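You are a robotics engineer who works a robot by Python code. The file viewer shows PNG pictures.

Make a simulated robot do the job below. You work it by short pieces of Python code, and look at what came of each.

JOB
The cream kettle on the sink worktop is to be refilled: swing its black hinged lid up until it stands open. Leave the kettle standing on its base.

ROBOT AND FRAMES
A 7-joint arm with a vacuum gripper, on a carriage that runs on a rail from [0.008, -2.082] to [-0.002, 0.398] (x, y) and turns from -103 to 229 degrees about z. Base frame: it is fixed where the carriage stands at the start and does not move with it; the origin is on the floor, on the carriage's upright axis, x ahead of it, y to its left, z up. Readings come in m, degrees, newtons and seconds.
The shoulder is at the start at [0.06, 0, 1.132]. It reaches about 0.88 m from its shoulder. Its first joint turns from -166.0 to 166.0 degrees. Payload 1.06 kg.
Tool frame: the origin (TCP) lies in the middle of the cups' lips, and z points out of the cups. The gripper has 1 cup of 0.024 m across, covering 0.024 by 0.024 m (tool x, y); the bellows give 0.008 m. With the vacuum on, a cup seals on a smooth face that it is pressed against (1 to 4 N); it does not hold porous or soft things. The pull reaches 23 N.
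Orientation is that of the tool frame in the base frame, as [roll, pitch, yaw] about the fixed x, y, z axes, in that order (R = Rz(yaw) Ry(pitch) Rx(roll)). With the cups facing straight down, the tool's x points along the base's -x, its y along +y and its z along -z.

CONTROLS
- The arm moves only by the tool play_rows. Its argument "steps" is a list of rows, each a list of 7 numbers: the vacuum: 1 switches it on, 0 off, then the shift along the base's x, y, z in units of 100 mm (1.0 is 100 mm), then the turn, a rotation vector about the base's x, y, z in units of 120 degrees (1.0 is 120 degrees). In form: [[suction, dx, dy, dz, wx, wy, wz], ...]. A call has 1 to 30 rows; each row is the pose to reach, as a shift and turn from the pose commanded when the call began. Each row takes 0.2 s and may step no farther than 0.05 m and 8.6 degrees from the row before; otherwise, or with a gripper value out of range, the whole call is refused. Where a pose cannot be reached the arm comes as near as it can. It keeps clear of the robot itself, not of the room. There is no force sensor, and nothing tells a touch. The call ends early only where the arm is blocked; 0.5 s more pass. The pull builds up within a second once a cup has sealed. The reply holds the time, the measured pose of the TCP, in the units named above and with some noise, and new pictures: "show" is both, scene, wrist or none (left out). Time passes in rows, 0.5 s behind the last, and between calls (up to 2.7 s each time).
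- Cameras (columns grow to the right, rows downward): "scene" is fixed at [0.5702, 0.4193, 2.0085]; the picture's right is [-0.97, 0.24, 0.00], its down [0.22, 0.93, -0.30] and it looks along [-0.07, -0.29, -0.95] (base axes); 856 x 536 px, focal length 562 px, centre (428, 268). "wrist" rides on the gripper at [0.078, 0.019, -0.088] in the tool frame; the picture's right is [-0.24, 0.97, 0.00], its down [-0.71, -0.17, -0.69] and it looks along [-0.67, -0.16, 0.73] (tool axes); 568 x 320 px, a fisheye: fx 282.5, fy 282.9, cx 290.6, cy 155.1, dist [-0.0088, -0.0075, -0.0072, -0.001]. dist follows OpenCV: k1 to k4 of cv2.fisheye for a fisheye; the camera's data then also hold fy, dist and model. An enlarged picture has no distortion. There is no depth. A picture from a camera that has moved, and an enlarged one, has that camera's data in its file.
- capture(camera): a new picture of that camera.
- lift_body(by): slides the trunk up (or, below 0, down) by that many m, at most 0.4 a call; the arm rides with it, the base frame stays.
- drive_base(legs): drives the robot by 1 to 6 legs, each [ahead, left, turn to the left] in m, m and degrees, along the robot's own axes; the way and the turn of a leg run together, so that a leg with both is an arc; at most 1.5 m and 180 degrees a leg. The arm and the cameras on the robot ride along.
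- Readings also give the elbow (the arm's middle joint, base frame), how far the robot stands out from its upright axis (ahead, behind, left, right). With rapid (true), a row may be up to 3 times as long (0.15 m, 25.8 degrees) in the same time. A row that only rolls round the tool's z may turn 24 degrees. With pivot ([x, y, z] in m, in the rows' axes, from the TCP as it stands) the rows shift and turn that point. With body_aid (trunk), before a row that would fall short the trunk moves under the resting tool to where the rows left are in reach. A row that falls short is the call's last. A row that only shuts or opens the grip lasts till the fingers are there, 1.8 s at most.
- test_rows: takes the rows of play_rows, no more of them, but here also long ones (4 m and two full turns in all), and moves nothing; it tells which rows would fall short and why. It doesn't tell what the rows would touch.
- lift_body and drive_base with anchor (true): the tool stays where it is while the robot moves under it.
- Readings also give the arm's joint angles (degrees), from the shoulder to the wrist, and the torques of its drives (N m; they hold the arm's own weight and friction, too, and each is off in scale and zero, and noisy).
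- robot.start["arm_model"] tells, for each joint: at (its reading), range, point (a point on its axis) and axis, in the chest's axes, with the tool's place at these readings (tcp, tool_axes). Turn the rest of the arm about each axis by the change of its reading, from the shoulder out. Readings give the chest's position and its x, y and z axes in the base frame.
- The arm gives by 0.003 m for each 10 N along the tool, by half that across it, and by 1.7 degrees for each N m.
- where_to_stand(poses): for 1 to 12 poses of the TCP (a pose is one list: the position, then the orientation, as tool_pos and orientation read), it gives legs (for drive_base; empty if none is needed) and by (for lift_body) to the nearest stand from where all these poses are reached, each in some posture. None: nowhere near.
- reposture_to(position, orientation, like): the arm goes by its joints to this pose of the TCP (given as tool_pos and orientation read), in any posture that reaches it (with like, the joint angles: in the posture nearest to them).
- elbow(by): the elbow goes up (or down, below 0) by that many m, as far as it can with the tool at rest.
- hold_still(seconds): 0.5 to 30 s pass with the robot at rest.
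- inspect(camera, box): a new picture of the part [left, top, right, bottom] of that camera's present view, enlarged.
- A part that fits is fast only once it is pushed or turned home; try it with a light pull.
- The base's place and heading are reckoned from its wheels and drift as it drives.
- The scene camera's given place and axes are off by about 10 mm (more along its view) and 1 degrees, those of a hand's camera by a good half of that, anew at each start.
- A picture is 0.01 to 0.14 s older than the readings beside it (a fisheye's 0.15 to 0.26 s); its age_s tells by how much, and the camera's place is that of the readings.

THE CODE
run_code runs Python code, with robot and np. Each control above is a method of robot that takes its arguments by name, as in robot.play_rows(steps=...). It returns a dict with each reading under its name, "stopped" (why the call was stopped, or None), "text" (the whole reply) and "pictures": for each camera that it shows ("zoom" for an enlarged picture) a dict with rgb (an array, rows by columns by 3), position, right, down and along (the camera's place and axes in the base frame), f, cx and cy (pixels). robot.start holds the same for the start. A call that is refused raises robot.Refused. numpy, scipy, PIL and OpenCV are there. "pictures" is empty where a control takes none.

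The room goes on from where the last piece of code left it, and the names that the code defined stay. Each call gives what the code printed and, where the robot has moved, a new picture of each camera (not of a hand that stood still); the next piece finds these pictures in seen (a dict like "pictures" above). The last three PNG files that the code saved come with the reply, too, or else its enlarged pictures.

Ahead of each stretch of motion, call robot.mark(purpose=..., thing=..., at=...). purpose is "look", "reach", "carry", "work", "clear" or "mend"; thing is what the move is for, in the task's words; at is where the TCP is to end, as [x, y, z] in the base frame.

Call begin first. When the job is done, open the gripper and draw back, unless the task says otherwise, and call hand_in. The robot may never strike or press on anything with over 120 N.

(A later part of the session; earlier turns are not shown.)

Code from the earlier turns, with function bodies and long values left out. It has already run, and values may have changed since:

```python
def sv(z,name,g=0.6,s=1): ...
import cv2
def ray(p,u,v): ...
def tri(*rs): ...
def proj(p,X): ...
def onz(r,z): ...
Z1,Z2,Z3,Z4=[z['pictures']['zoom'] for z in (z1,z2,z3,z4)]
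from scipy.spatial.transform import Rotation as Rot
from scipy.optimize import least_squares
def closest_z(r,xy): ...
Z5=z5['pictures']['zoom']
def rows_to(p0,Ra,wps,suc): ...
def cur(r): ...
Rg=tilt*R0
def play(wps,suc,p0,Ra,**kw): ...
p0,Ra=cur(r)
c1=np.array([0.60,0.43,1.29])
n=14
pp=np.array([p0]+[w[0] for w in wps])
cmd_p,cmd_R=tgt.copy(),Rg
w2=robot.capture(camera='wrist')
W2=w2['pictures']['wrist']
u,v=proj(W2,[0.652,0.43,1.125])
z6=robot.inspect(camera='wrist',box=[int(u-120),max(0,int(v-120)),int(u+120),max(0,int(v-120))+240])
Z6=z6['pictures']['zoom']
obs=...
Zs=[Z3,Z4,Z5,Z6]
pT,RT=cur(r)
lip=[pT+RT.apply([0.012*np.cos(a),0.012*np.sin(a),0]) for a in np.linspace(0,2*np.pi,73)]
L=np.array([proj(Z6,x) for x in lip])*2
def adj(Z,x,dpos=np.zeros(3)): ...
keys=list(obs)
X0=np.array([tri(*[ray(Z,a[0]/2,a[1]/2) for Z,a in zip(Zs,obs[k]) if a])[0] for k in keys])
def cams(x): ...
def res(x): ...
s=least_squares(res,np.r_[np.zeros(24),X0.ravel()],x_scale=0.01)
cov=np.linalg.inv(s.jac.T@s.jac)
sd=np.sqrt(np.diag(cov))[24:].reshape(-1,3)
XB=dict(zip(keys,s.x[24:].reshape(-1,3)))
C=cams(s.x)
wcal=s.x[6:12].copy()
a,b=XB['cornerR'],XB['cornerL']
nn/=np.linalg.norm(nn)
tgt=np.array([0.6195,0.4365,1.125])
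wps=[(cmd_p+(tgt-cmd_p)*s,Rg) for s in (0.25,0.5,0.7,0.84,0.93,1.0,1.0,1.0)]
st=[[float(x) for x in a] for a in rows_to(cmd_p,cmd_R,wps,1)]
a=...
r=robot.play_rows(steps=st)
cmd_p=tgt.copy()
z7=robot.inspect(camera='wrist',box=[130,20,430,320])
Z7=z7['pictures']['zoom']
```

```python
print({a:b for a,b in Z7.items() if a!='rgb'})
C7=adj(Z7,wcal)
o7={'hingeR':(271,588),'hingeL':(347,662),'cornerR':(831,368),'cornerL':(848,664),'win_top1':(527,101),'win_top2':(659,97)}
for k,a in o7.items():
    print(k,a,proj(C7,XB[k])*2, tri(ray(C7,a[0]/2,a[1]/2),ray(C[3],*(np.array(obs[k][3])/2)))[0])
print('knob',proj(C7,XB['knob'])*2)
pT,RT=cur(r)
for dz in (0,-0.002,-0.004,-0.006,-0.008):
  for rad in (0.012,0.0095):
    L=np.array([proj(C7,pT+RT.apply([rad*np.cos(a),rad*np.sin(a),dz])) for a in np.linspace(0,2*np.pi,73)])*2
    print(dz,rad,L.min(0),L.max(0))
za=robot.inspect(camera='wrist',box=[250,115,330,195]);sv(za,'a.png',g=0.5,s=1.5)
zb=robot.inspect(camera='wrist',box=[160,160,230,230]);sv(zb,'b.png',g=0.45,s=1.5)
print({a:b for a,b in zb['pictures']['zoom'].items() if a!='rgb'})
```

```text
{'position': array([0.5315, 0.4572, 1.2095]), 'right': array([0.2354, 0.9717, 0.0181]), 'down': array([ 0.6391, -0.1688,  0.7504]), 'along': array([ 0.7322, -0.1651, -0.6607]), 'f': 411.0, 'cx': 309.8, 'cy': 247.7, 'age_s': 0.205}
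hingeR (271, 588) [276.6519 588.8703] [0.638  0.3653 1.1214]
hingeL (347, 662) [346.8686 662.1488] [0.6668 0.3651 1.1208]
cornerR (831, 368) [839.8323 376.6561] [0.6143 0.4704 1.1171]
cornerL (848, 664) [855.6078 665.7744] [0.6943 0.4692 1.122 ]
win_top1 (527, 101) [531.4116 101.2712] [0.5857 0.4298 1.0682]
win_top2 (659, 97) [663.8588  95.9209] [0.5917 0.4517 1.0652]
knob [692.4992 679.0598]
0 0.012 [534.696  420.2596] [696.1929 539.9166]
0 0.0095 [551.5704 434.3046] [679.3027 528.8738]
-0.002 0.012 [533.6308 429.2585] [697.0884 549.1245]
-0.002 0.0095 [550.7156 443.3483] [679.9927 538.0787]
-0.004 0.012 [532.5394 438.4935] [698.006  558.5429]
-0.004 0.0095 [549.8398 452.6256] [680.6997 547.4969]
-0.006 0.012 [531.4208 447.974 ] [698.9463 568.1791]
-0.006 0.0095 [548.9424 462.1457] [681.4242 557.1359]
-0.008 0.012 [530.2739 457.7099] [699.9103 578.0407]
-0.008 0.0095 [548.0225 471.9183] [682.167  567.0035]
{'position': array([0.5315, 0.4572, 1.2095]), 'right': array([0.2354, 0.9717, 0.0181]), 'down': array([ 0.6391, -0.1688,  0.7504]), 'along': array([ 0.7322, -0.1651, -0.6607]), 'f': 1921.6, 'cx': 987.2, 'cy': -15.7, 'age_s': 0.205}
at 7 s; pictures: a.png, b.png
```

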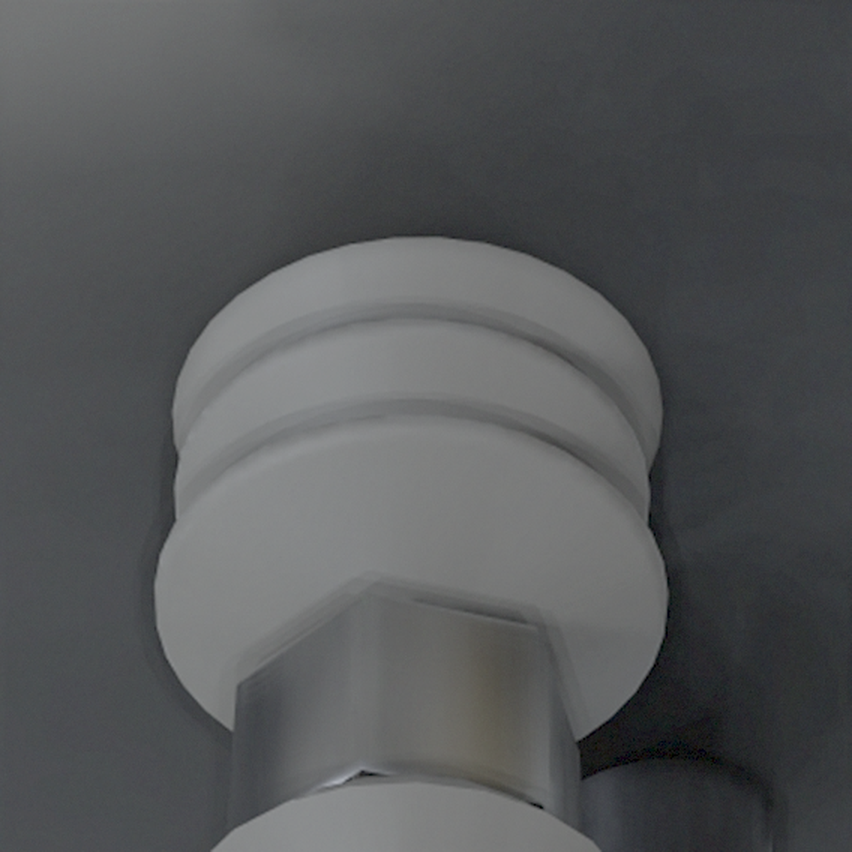

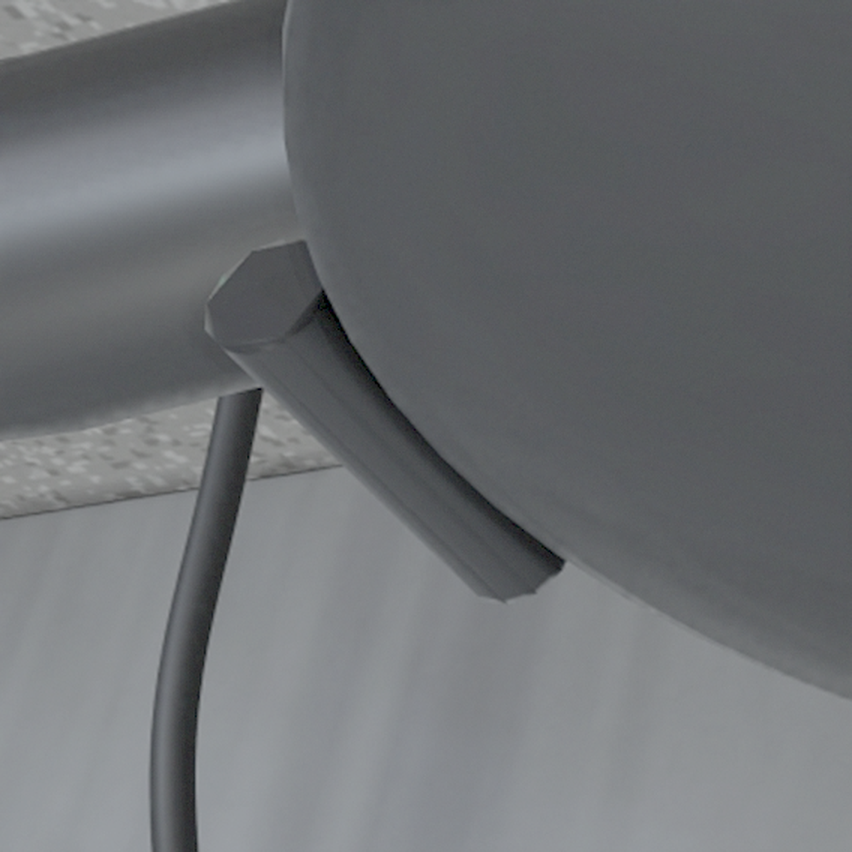

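```python
H=np.array([0.652,0.3655,1.1213]);ax=np.array([1,-0.009,0]);ax/=np.linalg.norm(ax)
P=np.array([0.6192,0.4362,1.1298])
def arc(th,off=np.zeros(3)):
    q=Rot.from_rotvec(ax*np.radians(th));return H+q.apply(P+off-H),q*Rg
wps=[arc(t) for t in (0,1.5,4,8,13,19,25,31,35)]
robot.mark(purpose='work',thing='black hinged lid of the kettle',at=[float(x) for x in wps[-1][0]])
r=play(wps,1,cmd_p,cmd_R);print(r['text']);cmd_p,cmd_R=wps[-1];print(cmd_p,cmd_R.as_euler('xyz',degrees=True))
z8=robot.inspect(camera='wrist',box=[130,0,450,320]);Z8=z8['pictures']['zoom']
sv(z8,'a.png',s=2)
```

```text
time: 9.5
tool_pos: [0.6188, 0.4212, 1.1686]
orientation: [144.9, 4.6, 177.2]
joint angles: [-10.2, 30.9, -14.0, 77.5, 44.6, 73.1, -14.3]
joint torques: [-4.45, -3.52, 3.78, -0.24, -0.05, -0.75, 0.03]
elbow: [0.2567, 0.3308, 1.4013]
joints allow a turn about the tool's z of: [190.0, -170.0]
trunk travel left (down, up): [-0.539, 0.051]
robot x, y, heading: [-0.0037, 0.3066, -0.5]
stands out: [0.655, 0.223, 0.305, 2.597]
chest position: [-0.0009, 0.3031, 1.1333]
chest axes: [[1.0, -0.0053, 0.0006], [0.0053, 1.0, -0.0003], [-0.0006, 0.0003, 1.0]]
[0.619  0.4186 1.1686] [144.8835   4.3895 177.033 ]
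at 9 s; pictures: scene, wrist, a.png
```

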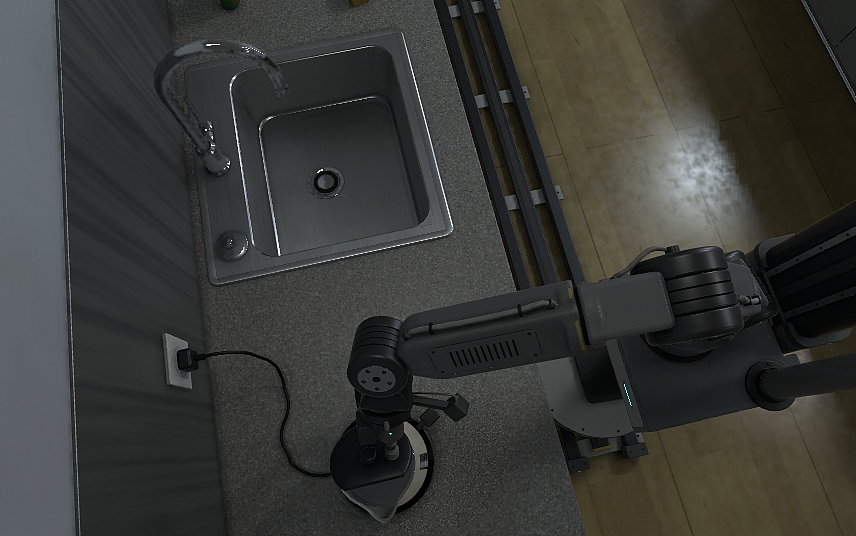

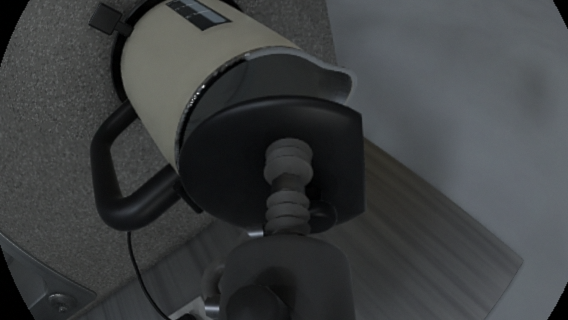

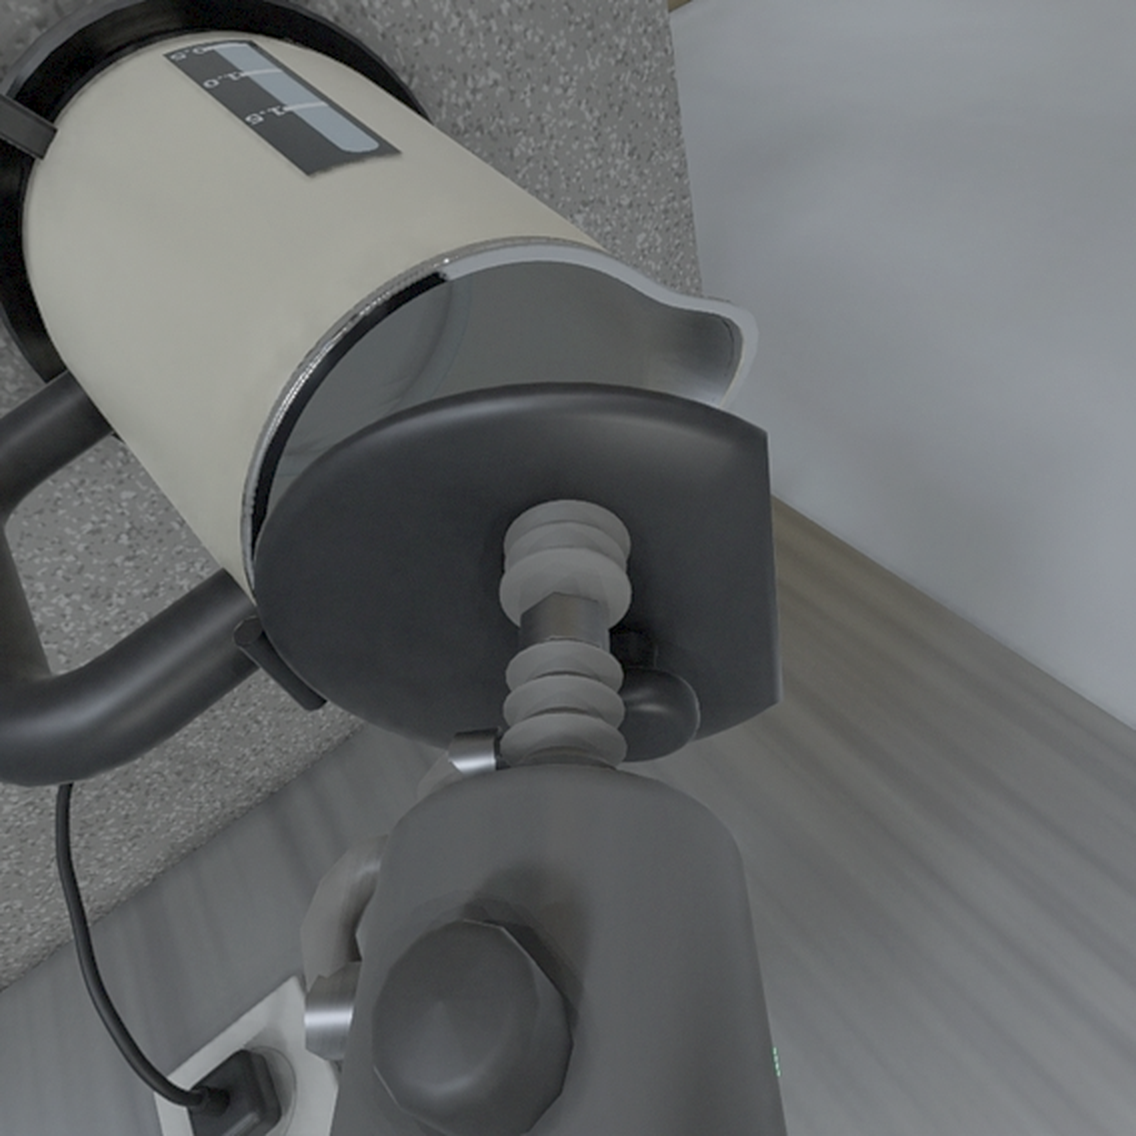

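```python
def kcheck(save=True):
    z=robot.inspect(camera='scene',box=[320,410,430,530]);Z=z['pictures']['zoom']
    g0=cv2.cvtColor(Z3['rgb'],cv2.COLOR_RGB2GRAY);g1=cv2.cvtColor(Z['rgb'],cv2.COLOR_RGB2GRAY)
    for nm,(x0,y0,x1,y1) in {'spout':(420,460,520,515),'window':(620,185,672,280),'base':(660,300,720,380),'cord':(30,200,160,310)}.items():
        m=12
        t=cv2.matchTemplate(g1[max(0,y0-m):y1+m,x0-m:x1+m],g0[y0:y1,x0:x1],cv2.TM_CCOEFF_NORMED)
        _,mx,_,loc=cv2.minMaxLoc(t);print(nm,'shift px',loc[0]-m,loc[1]-m,round(mx,2))
    if save: sv(z,'b.png',s=1.5)
kcheck()
C8=adj(Z8,wcal)
for k,a in {'hingeR':(248,631),'hingeL':(316,700),'win_top1':(309,177),'win_top2':(402,152)}.items():
    print(k,a,proj(C8,XB[k])*2, tri(ray(C8,a[0]/2,a[1]/2),ray(C7,*(np.array(o7[k])/2)))[0])
AM=robot.start['arm_model']
def fk(r):
    q=np.radians(np.array(r['joint angles'])-np.array(AM['at']))
    Rm=np.eye(3);t=np.zeros(3);A=[];Pn=[]
    for i in range(7):
        a=Rm@np.array(AM['axis'][i]);p=Rm@np.array(AM['point'][i])+t
        A.append(a);Pn.append(p)
        Q=Rot.from_rotvec(a/np.linalg.norm(a)*q[i]).as_matrix()
        Rm=Q@Rm;t=Q@(t-p)+p
    tcp=Rm@np.array(AM['tcp'])+t
    Ax=np.array(r['chest axes']).T
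    J=np.array([np.r_[Ax@np.cross(a,tcp-p),Ax@a] for a,p in zip(A,Pn)])
    return Ax@tcp+np.array(r['chest position']),J
tcp,J=fk(r);print(tcp);print(J)
print('23N push along -tool z ->',-J[:,:3]@(-23*cmd_R.apply([0,0,1])))
```

```text
spout shift px -2 -2 0.88
window shift px -1 -2 0.92
base shift px 0 0 0.99
cord shift px 0 0 0.99
hingeR (248, 631) [245.1174 638.65  ] [0.6343 0.3679 1.1242]
hingeL (316, 700) [310.9706 707.0212] [0.6624 0.3679 1.1236]
win_top1 (309, 177) [302.4186 181.0636] [0.5841 0.4304 1.0727]
win_top2 (402, 152) [396.9001 158.345 ] [0.5881 0.4516 1.0735]
[0.6188 0.42   1.1686]
[[ 0.1172 -0.5597  0.0002  0.0006 -0.0003 -1.    ]
 [ 0.0348  0.0058 -0.5715 -0.1718  0.9852 -0.0004]
 [-0.0975  0.4626  0.0097  0.5054  0.0885  0.8583]
 [-0.2175 -0.0361 -0.3539  0.0378  0.9915 -0.1245]
 [ 0.0459  0.148   0.109   0.9511 -0.074  -0.3001]
 [-0.1912  0.0497  0.0131  0.2424  0.7812  0.5754]
 [-0.      0.      0.      0.0928  0.5717 -0.8152]]
23N push along -tool z -> [-7.1096 10.8714  5.689   5.7019 -0.003   0.0013  0.    ]
at 9 s; pictures: b.png
```

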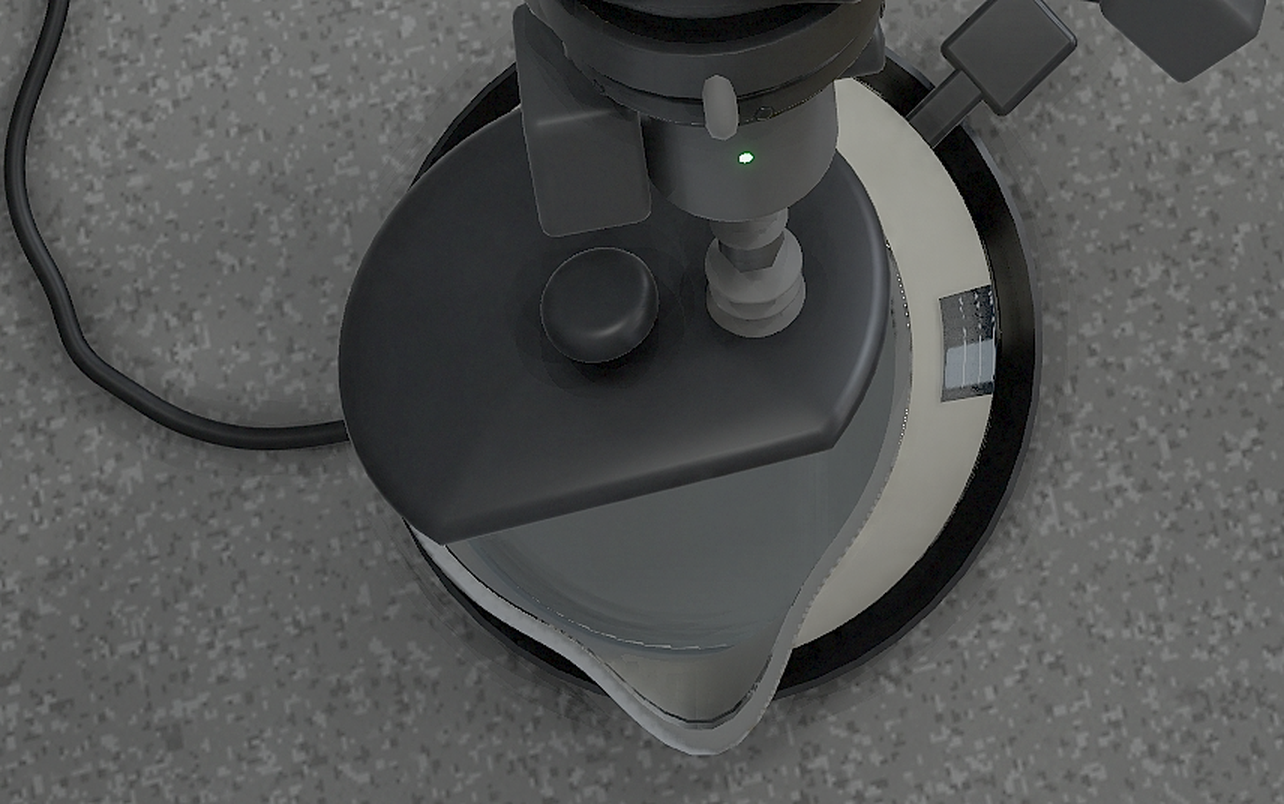

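```python
H=np.array([0.652,0.3657,1.1238]);P=np.array([0.6190,0.4362,1.1288])
wps=[arc(t) for t in (38,43,49,55,61,67,72,75)]
robot.mark(purpose='work',thing='black hinged lid of the kettle',at=[float(x) for x in wps[-1][0]])
r=play(wps,1,cmd_p,cmd_R);print(r['text']);cmd_p,cmd_R=wps[-1];print(cmd_p,cmd_R.as_euler('xyz',degrees=True))
z9=robot.inspect(camera='wrist',box=[60,0,380,320]);Z9=z9['pictures']['zoom']
sv(z9,'a.png',s=2)
kcheck()
tcp,J=fk(r);print(tcp)
print('23N push along -tool z ->',-J[:,:3]@(-23*cmd_R.apply([0,0,1])))
```

```text
time: 11.5
tool_pos: [0.6176, 0.3794, 1.1934]
orientation: [104.9, 1.9, 174.6]
joint angles: [8.4, 36.9, -4.7, 81.5, 76.4, 90.0, -31.3]
joint torques: [-10.78, -12.21, 8.31, -3.9, 0.31, 0.04, -0.07]
elbow: [0.2815, 0.2663, 1.3752]
joints allow a turn about the tool's z of: [200.0, -140.0]
trunk travel left (down, up): [-0.539, 0.051]
robot x, y, heading: [-0.0037, 0.3066, -0.5]
stands out: [0.66, 0.223, 0.305, 2.597]
chest position: [-0.001, 0.3043, 1.1331]
chest axes: [[1.0, -0.0054, 0.0002], [0.0054, 1.0, 0.0], [-0.0002, 0.0, 1.0]]
[0.6185 0.3793 1.1929] [104.9041   1.7889 174.7863]
spout shift px 1 -1 0.89
window shift px 0 -2 0.93
base shift px 0 0 0.99
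cord shift px 0 0 0.99
[0.6184 0.3806 1.1936]
23N push along -tool z -> [-12.2045   3.1304   8.3862   1.9092  -0.0164   0.0046  -0.    ]
at 12 s; pictures: scene, wrist, a.png, b.png
```

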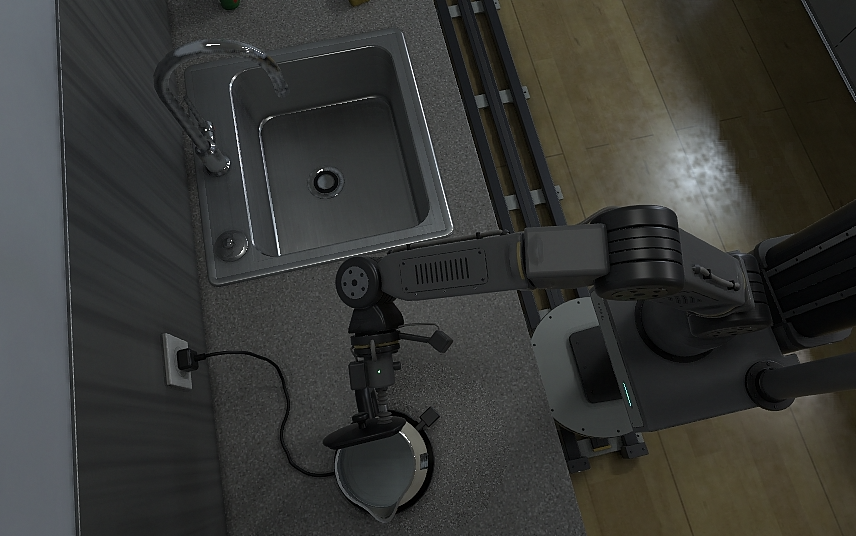

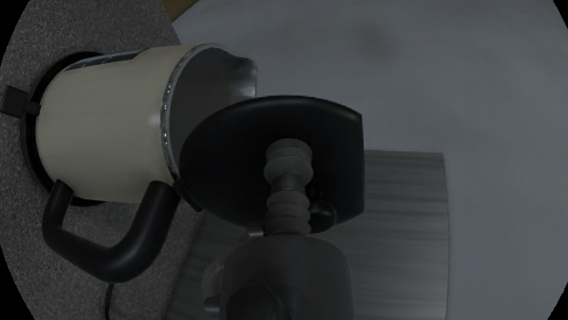

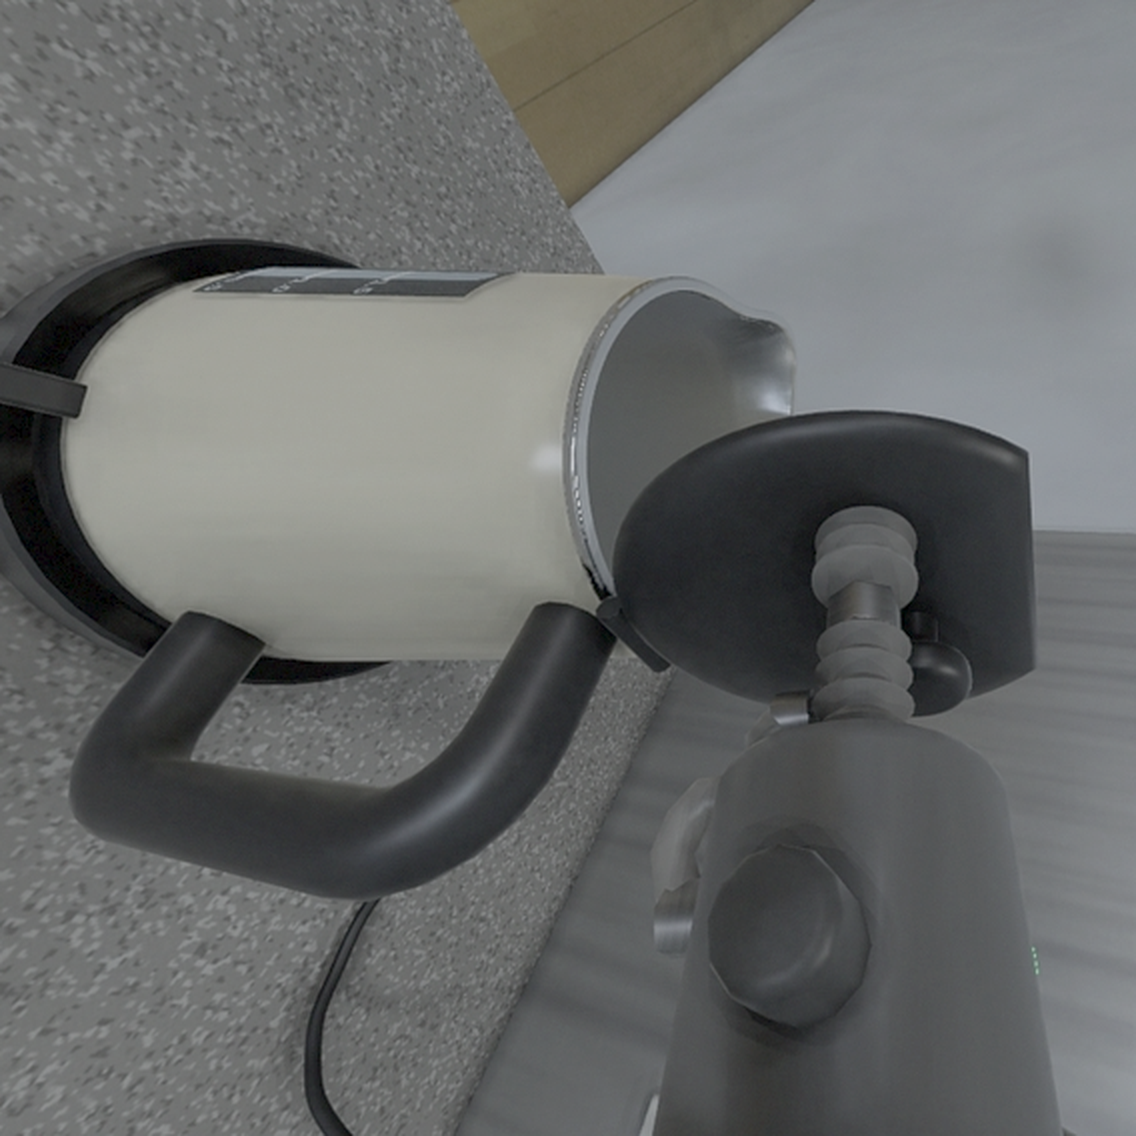

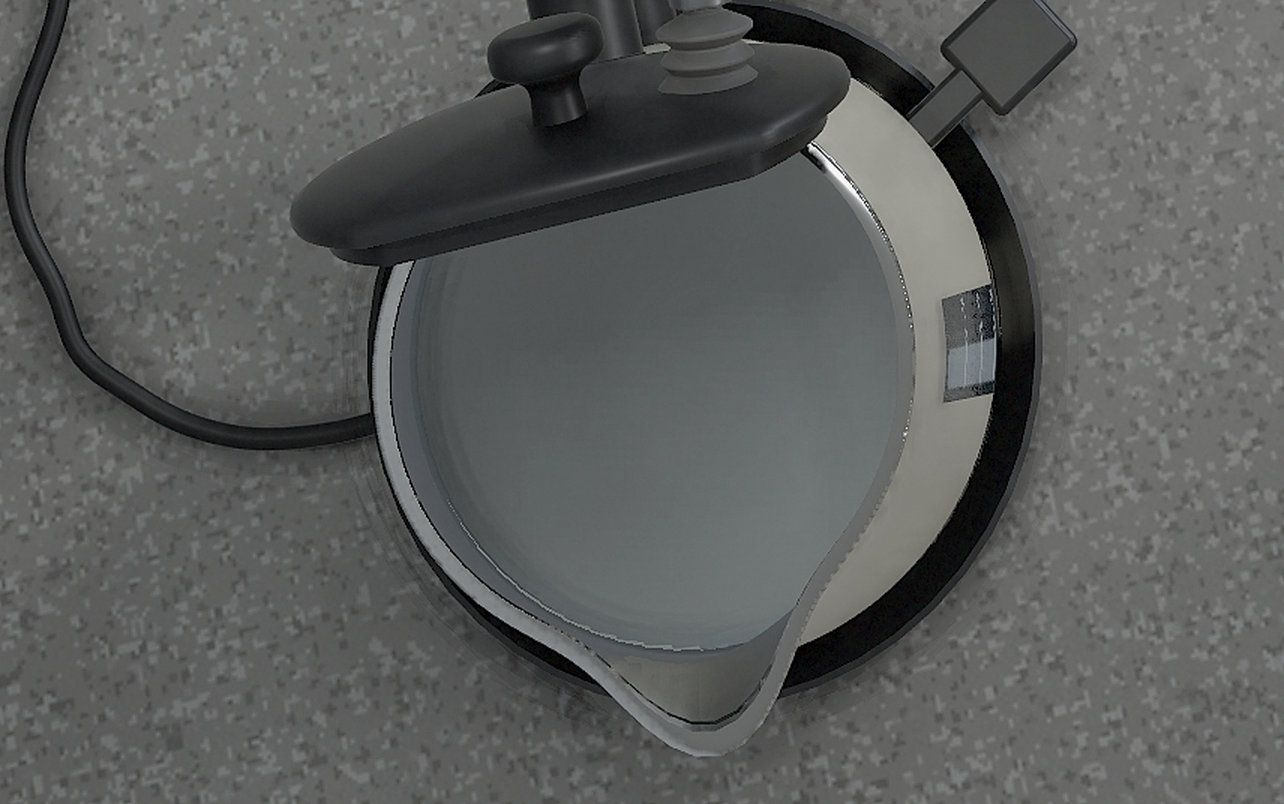

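```python
def go(ths,suc=1):
    global r,cmd_p,cmd_R
    wps=[arc(t) for t in ths]
    robot.mark(purpose='work',thing='black hinged lid of the kettle',at=[float(x) for x in wps[-1][0]])
    r=play(wps,suc,cmd_p,cmd_R);print(r['text']);cmd_p,cmd_R=wps[-1];print(cmd_p,cmd_R.as_euler('xyz',degrees=True))
    z=robot.inspect(camera='wrist',box=[60,0,380,320]);sv(z,'a.png',s=2)
    kcheck()
    tcp,J=fk(r);print(tcp)
    print('23N push along -tool z ->',-J[:,:3]@(-23*cmd_R.apply([0,0,1])))
    return z['pictures']['zoom']
Z10=go((78,82,86,89,91))
```

```text
time: 12.9
tool_pos: [0.6169, 0.3604, 1.1945]
orientation: [89.2, 0.4, 174.5]
joint angles: [14.3, 41.8, 0.0, 82.2, 85.6, 98.0, -34.6]
joint torques: [-10.48, -12.02, 7.22, -3.46, -0.75, -0.59, 0.09]
elbow: [0.2968, 0.242, 1.3539]
joints allow a turn about the tool's z of: [200.0, -130.0]
trunk travel left (down, up): [-0.539, 0.051]
robot x, y, heading: [-0.0037, 0.3066, -0.5]
stands out: [0.66, 0.223, 0.305, 2.597]
chest position: [-0.0014, 0.3045, 1.1332]
chest axes: [[1.0, -0.0054, 0.0005], [0.0054, 1.0, -0.0001], [-0.0005, 0.0001, 1.0]]
[0.6183 0.3598 1.1939] [ 88.9588   0.4265 174.476 ]
spout shift px 12 12 0.0
window shift px 1 -12 0.78
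base shift px 0 0 0.99
cord shift px 0 0 0.99
[0.6169 0.3606 1.1951]
23N push along -tool z -> [-12.6563  -0.4445   8.5576   0.4686   0.0122   0.0086  -0.    ]
at 13 s; pictures: scene, wrist, a.png, b.png
```

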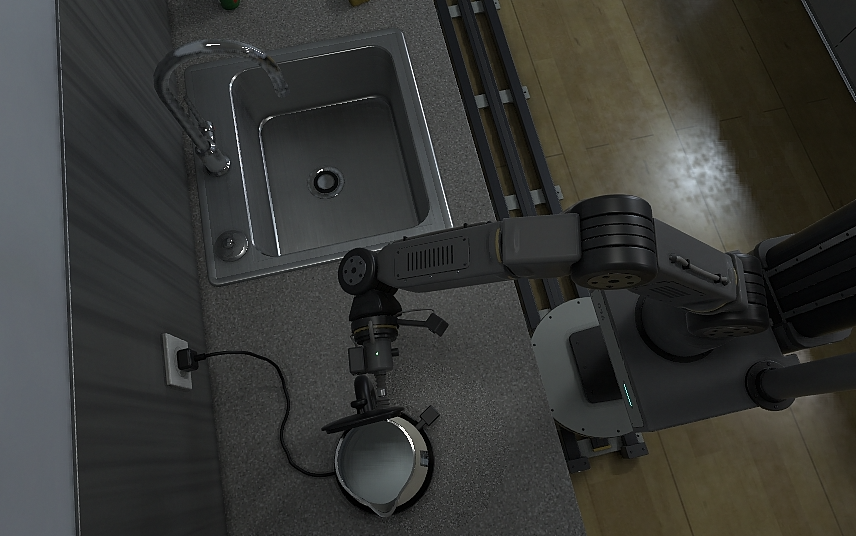

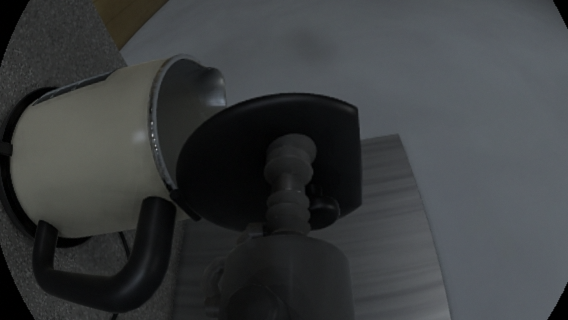

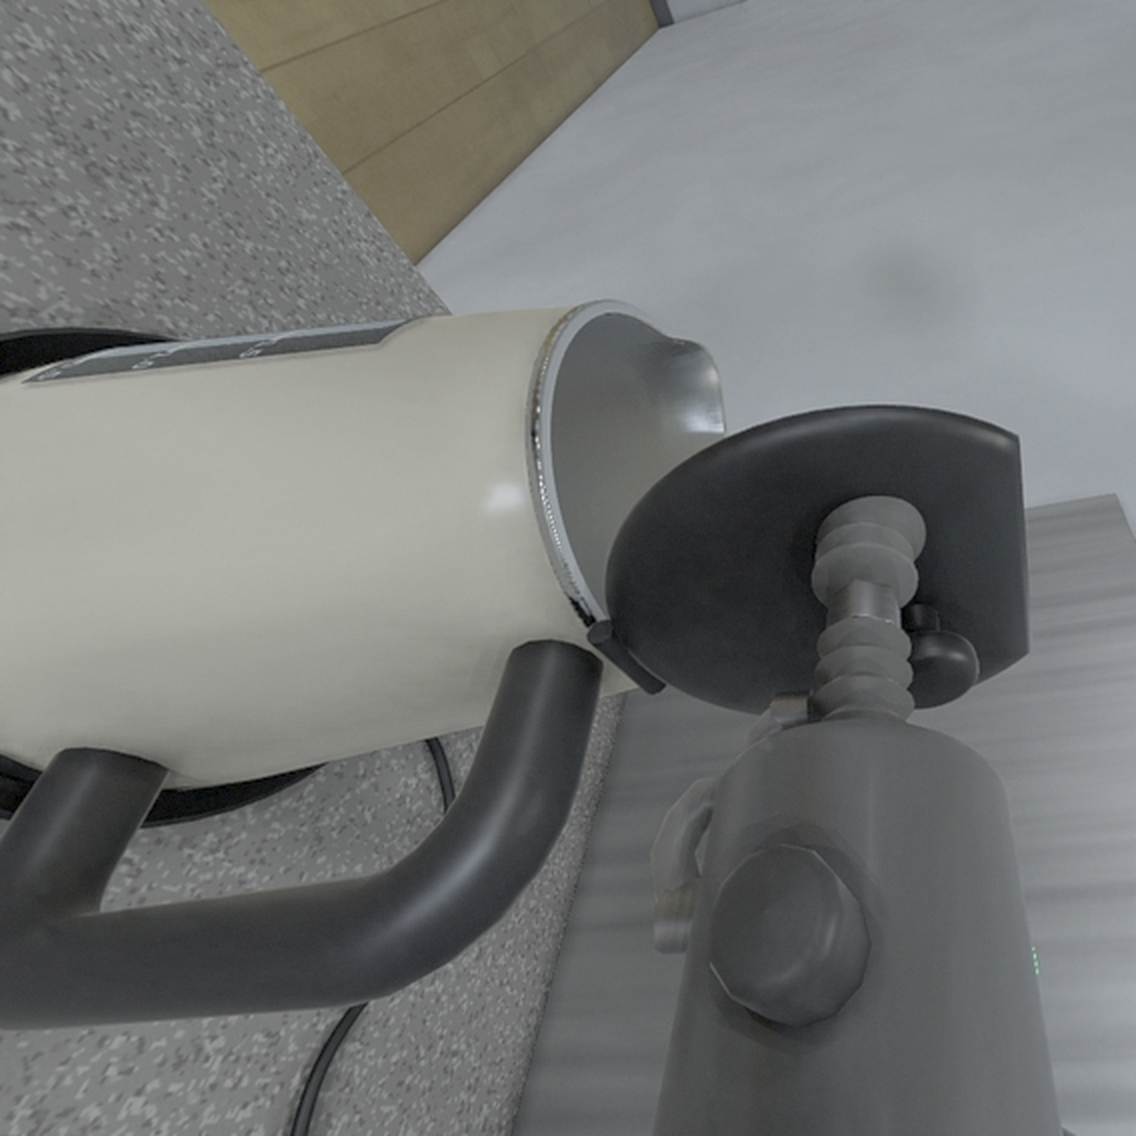

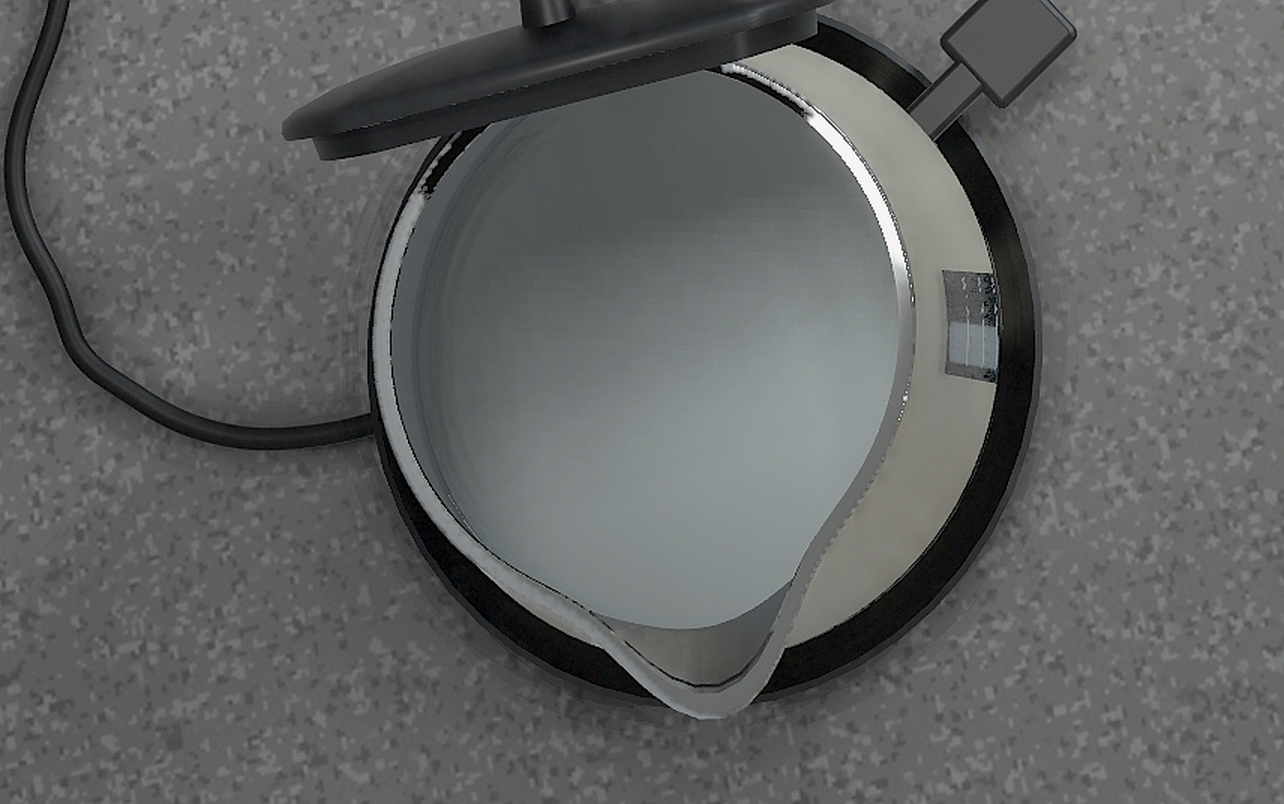

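```python
wps=[arc(t) for t in (89,86.5,84,82,80.7,80)]
robot.mark(purpose='mend',thing='kettle, to sit flat on its base with the lid at its stop',at=[float(x) for x in wps[-1][0]])
r=play(wps,1,cmd_p,cmd_R);print(r['text']);cmd_p,cmd_R=wps[-1];print(cmd_p,cmd_R.as_euler('xyz',degrees=True))
z=robot.inspect(camera='wrist',box=[60,0,380,320]);sv(z,'a.png',s=2);Z11=z['pictures']['zoom']
kcheck()
Zs11=robot.inspect(camera='scene',box=[310,390,420,510])['pictures']['zoom']
```

```text
time: 14.3
tool_pos: [0.618, 0.3733, 1.196]
orientation: [99.8, 1.3, 174.6]
joint angles: [10.9, 38.4, -2.7, 81.7, 79.1, 92.6, -32.3]
joint torques: [-11.86, -11.43, 8.07, -2.4, -0.93, 0.07, -0.08]
elbow: [0.2908, 0.2565, 1.3714]
joints allow a turn about the tool's z of: [200.0, -140.0]
trunk travel left (down, up): [-0.539, 0.051]
robot x, y, heading: [-0.0037, 0.3066, -0.5]
stands out: [0.66, 0.223, 0.305, 2.597]
chest position: [-0.001, 0.3043, 1.1331]
chest axes: [[1.0, -0.0054, 0.0001], [0.0054, 1.0, 0.0], [-0.0001, 0.0, 1.0]]
[0.6184 0.3733 1.1938] [ 99.9195   1.3731 174.6486]
spout shift px 7 -4 0.82
window shift px 3 -6 0.89
base shift px 0 0 0.99
cord shift px 0 0 0.99
at 14 s; pictures: scene, wrist, a.png, b.png
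```

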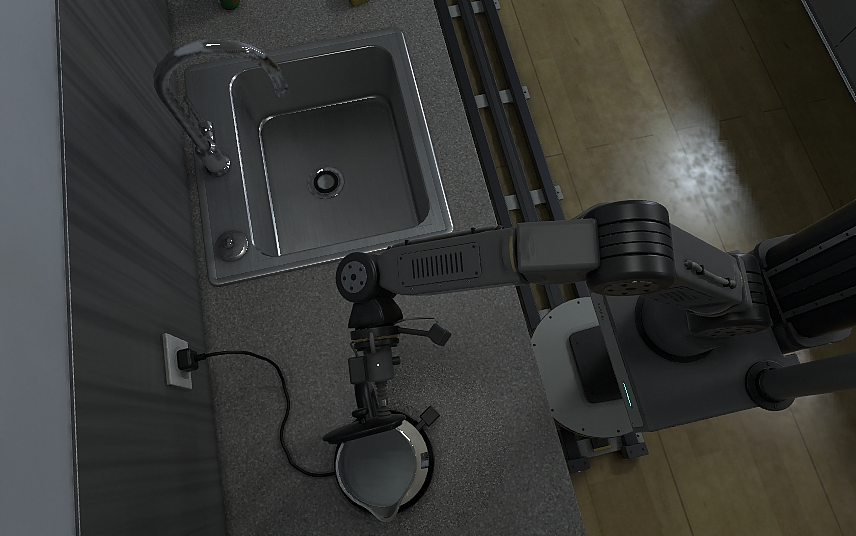

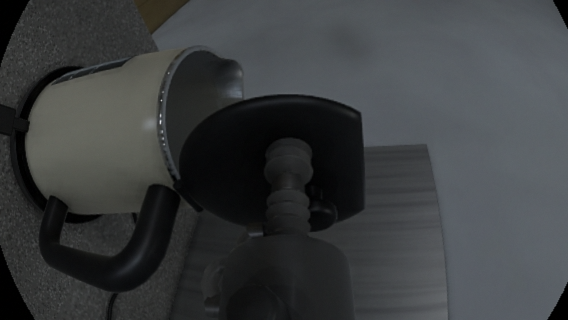

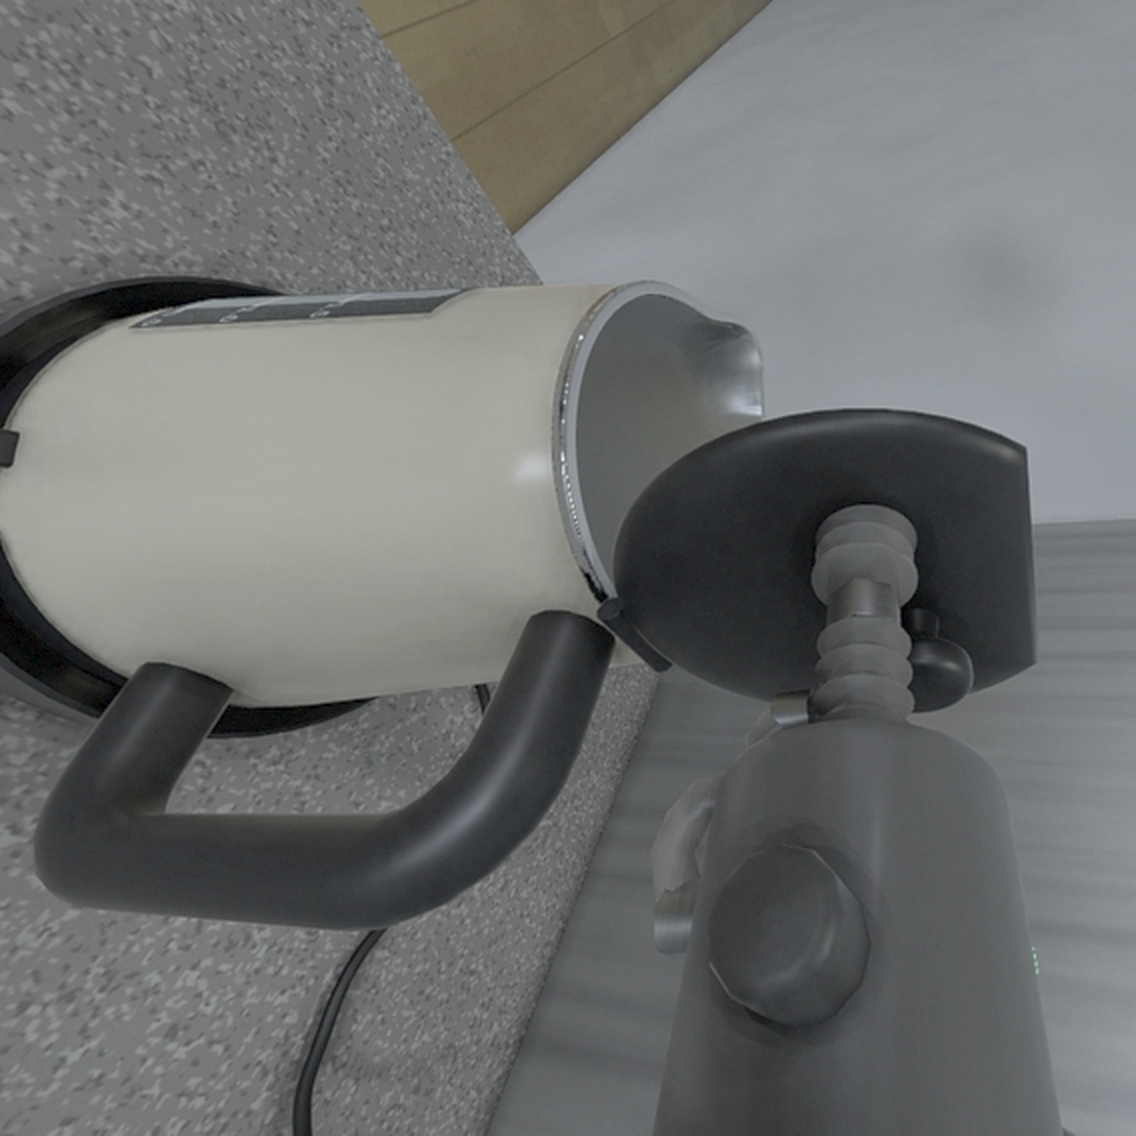

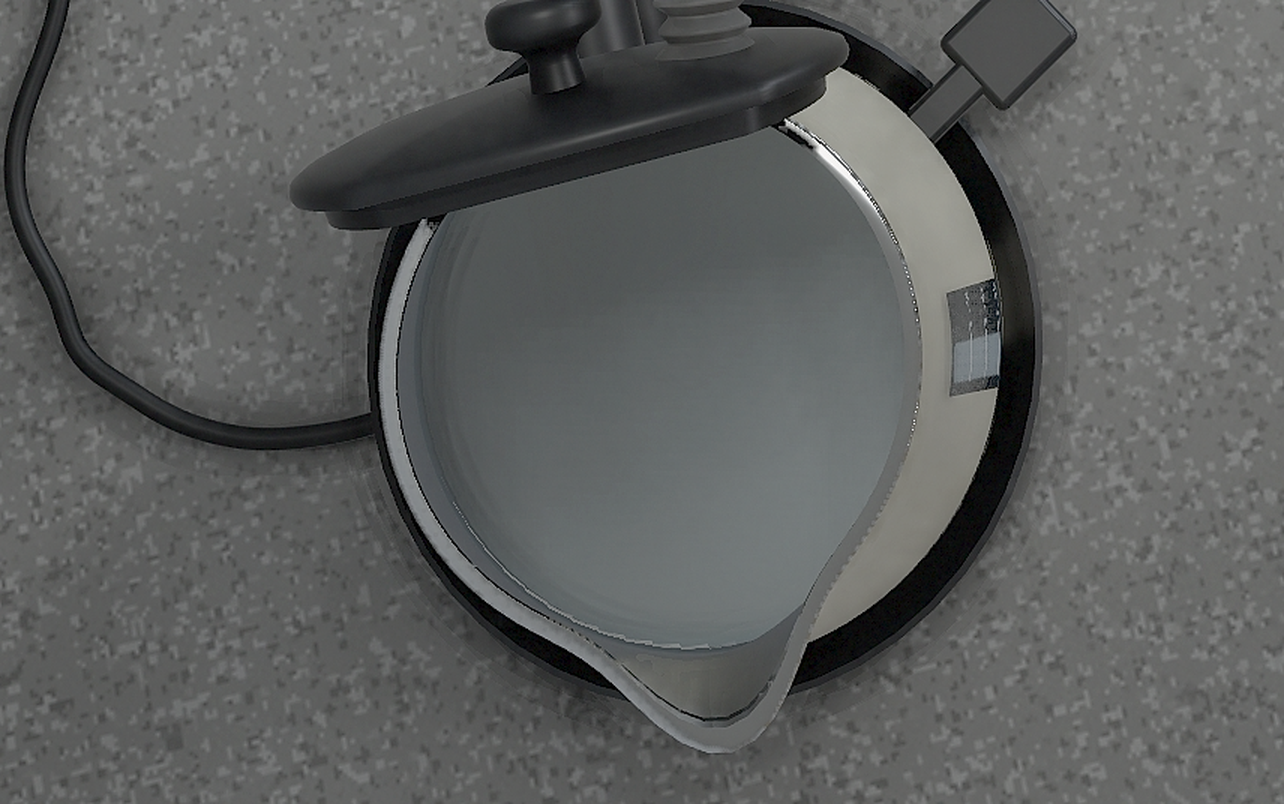

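```python
b=-cmd_R.apply([0,0,1]);up=np.array([0,0,1.]);bk=np.array([-1.,0,0])
offs=[b*0.0005,b*0.0015,b*0.003,b*0.006,b*0.014,b*0.03+up*0.002,b*0.052+up*0.009+bk*0.006,b*0.074+up*0.022+bk*0.018,b*0.09+up*0.036+bk*0.032,b*0.098+up*0.045+bk*0.04]
wps=[(cmd_p+o,cmd_R) for o in offs]
print(robot.test_rows(steps=[[float(x) for x in a] for a in rows_to(cmd_p,cmd_R,wps,0)])['text'])
robot.mark(purpose='clear',thing='black hinged lid of the kettle',at=[float(x) for x in wps[-1][0]])
r=play(wps,0,cmd_p,cmd_R);print(r['text']);cmd_p,cmd_R=wps[-1]
kcheck()
W=robot.capture(camera='wrist')['pictures']['wrist'];u,v=proj(W,[0.652,0.40,1.10]);print(u,v)
z=robot.inspect(camera='wrist',box=[max(0,int(u-120)),max(0,int(v-120)),max(0,int(u-120))+240,max(0,int(v-120))+240]);sv(z,'a.png',s=2);Z12=z['pictures']['zoom']
```

```text
every row is in reach
time: 17.0
tool_pos: [0.5674, 0.2769, 1.2544]
orientation: [99.8, 1.3, 174.6]
joint angles: [20.2, 31.5, -5.2, 82.7, 75.1, 104.4, -29.4]
joint torques: [-0.05, -15.0, 0.28, -6.8, 0.61, 0.44, 0.04]
elbow: [0.2501, 0.2299, 1.3954]
joints allow a turn about the tool's z of: [200.0, -140.0]
trunk travel left (down, up): [-0.539, 0.051]
robot x, y, heading: [-0.0037, 0.3066, -0.5]
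stands out: [0.61, 0.223, 0.305, 2.597]
chest position: [-0.0009, 0.3044, 1.1331]
chest axes: [[1.0, -0.0054, 0.0], [0.0054, 1.0, -0.0001], [0.0, 0.0001, 1.0]]
spout shift px 6 -3 0.85
window shift px 2 -5 0.92
base shift px 0 0 0.99
cord shift px 0 0 0.99
190.63286028851732 123.29190375466723
at 17 s; pictures: scene, wrist, b.png, a.png
```

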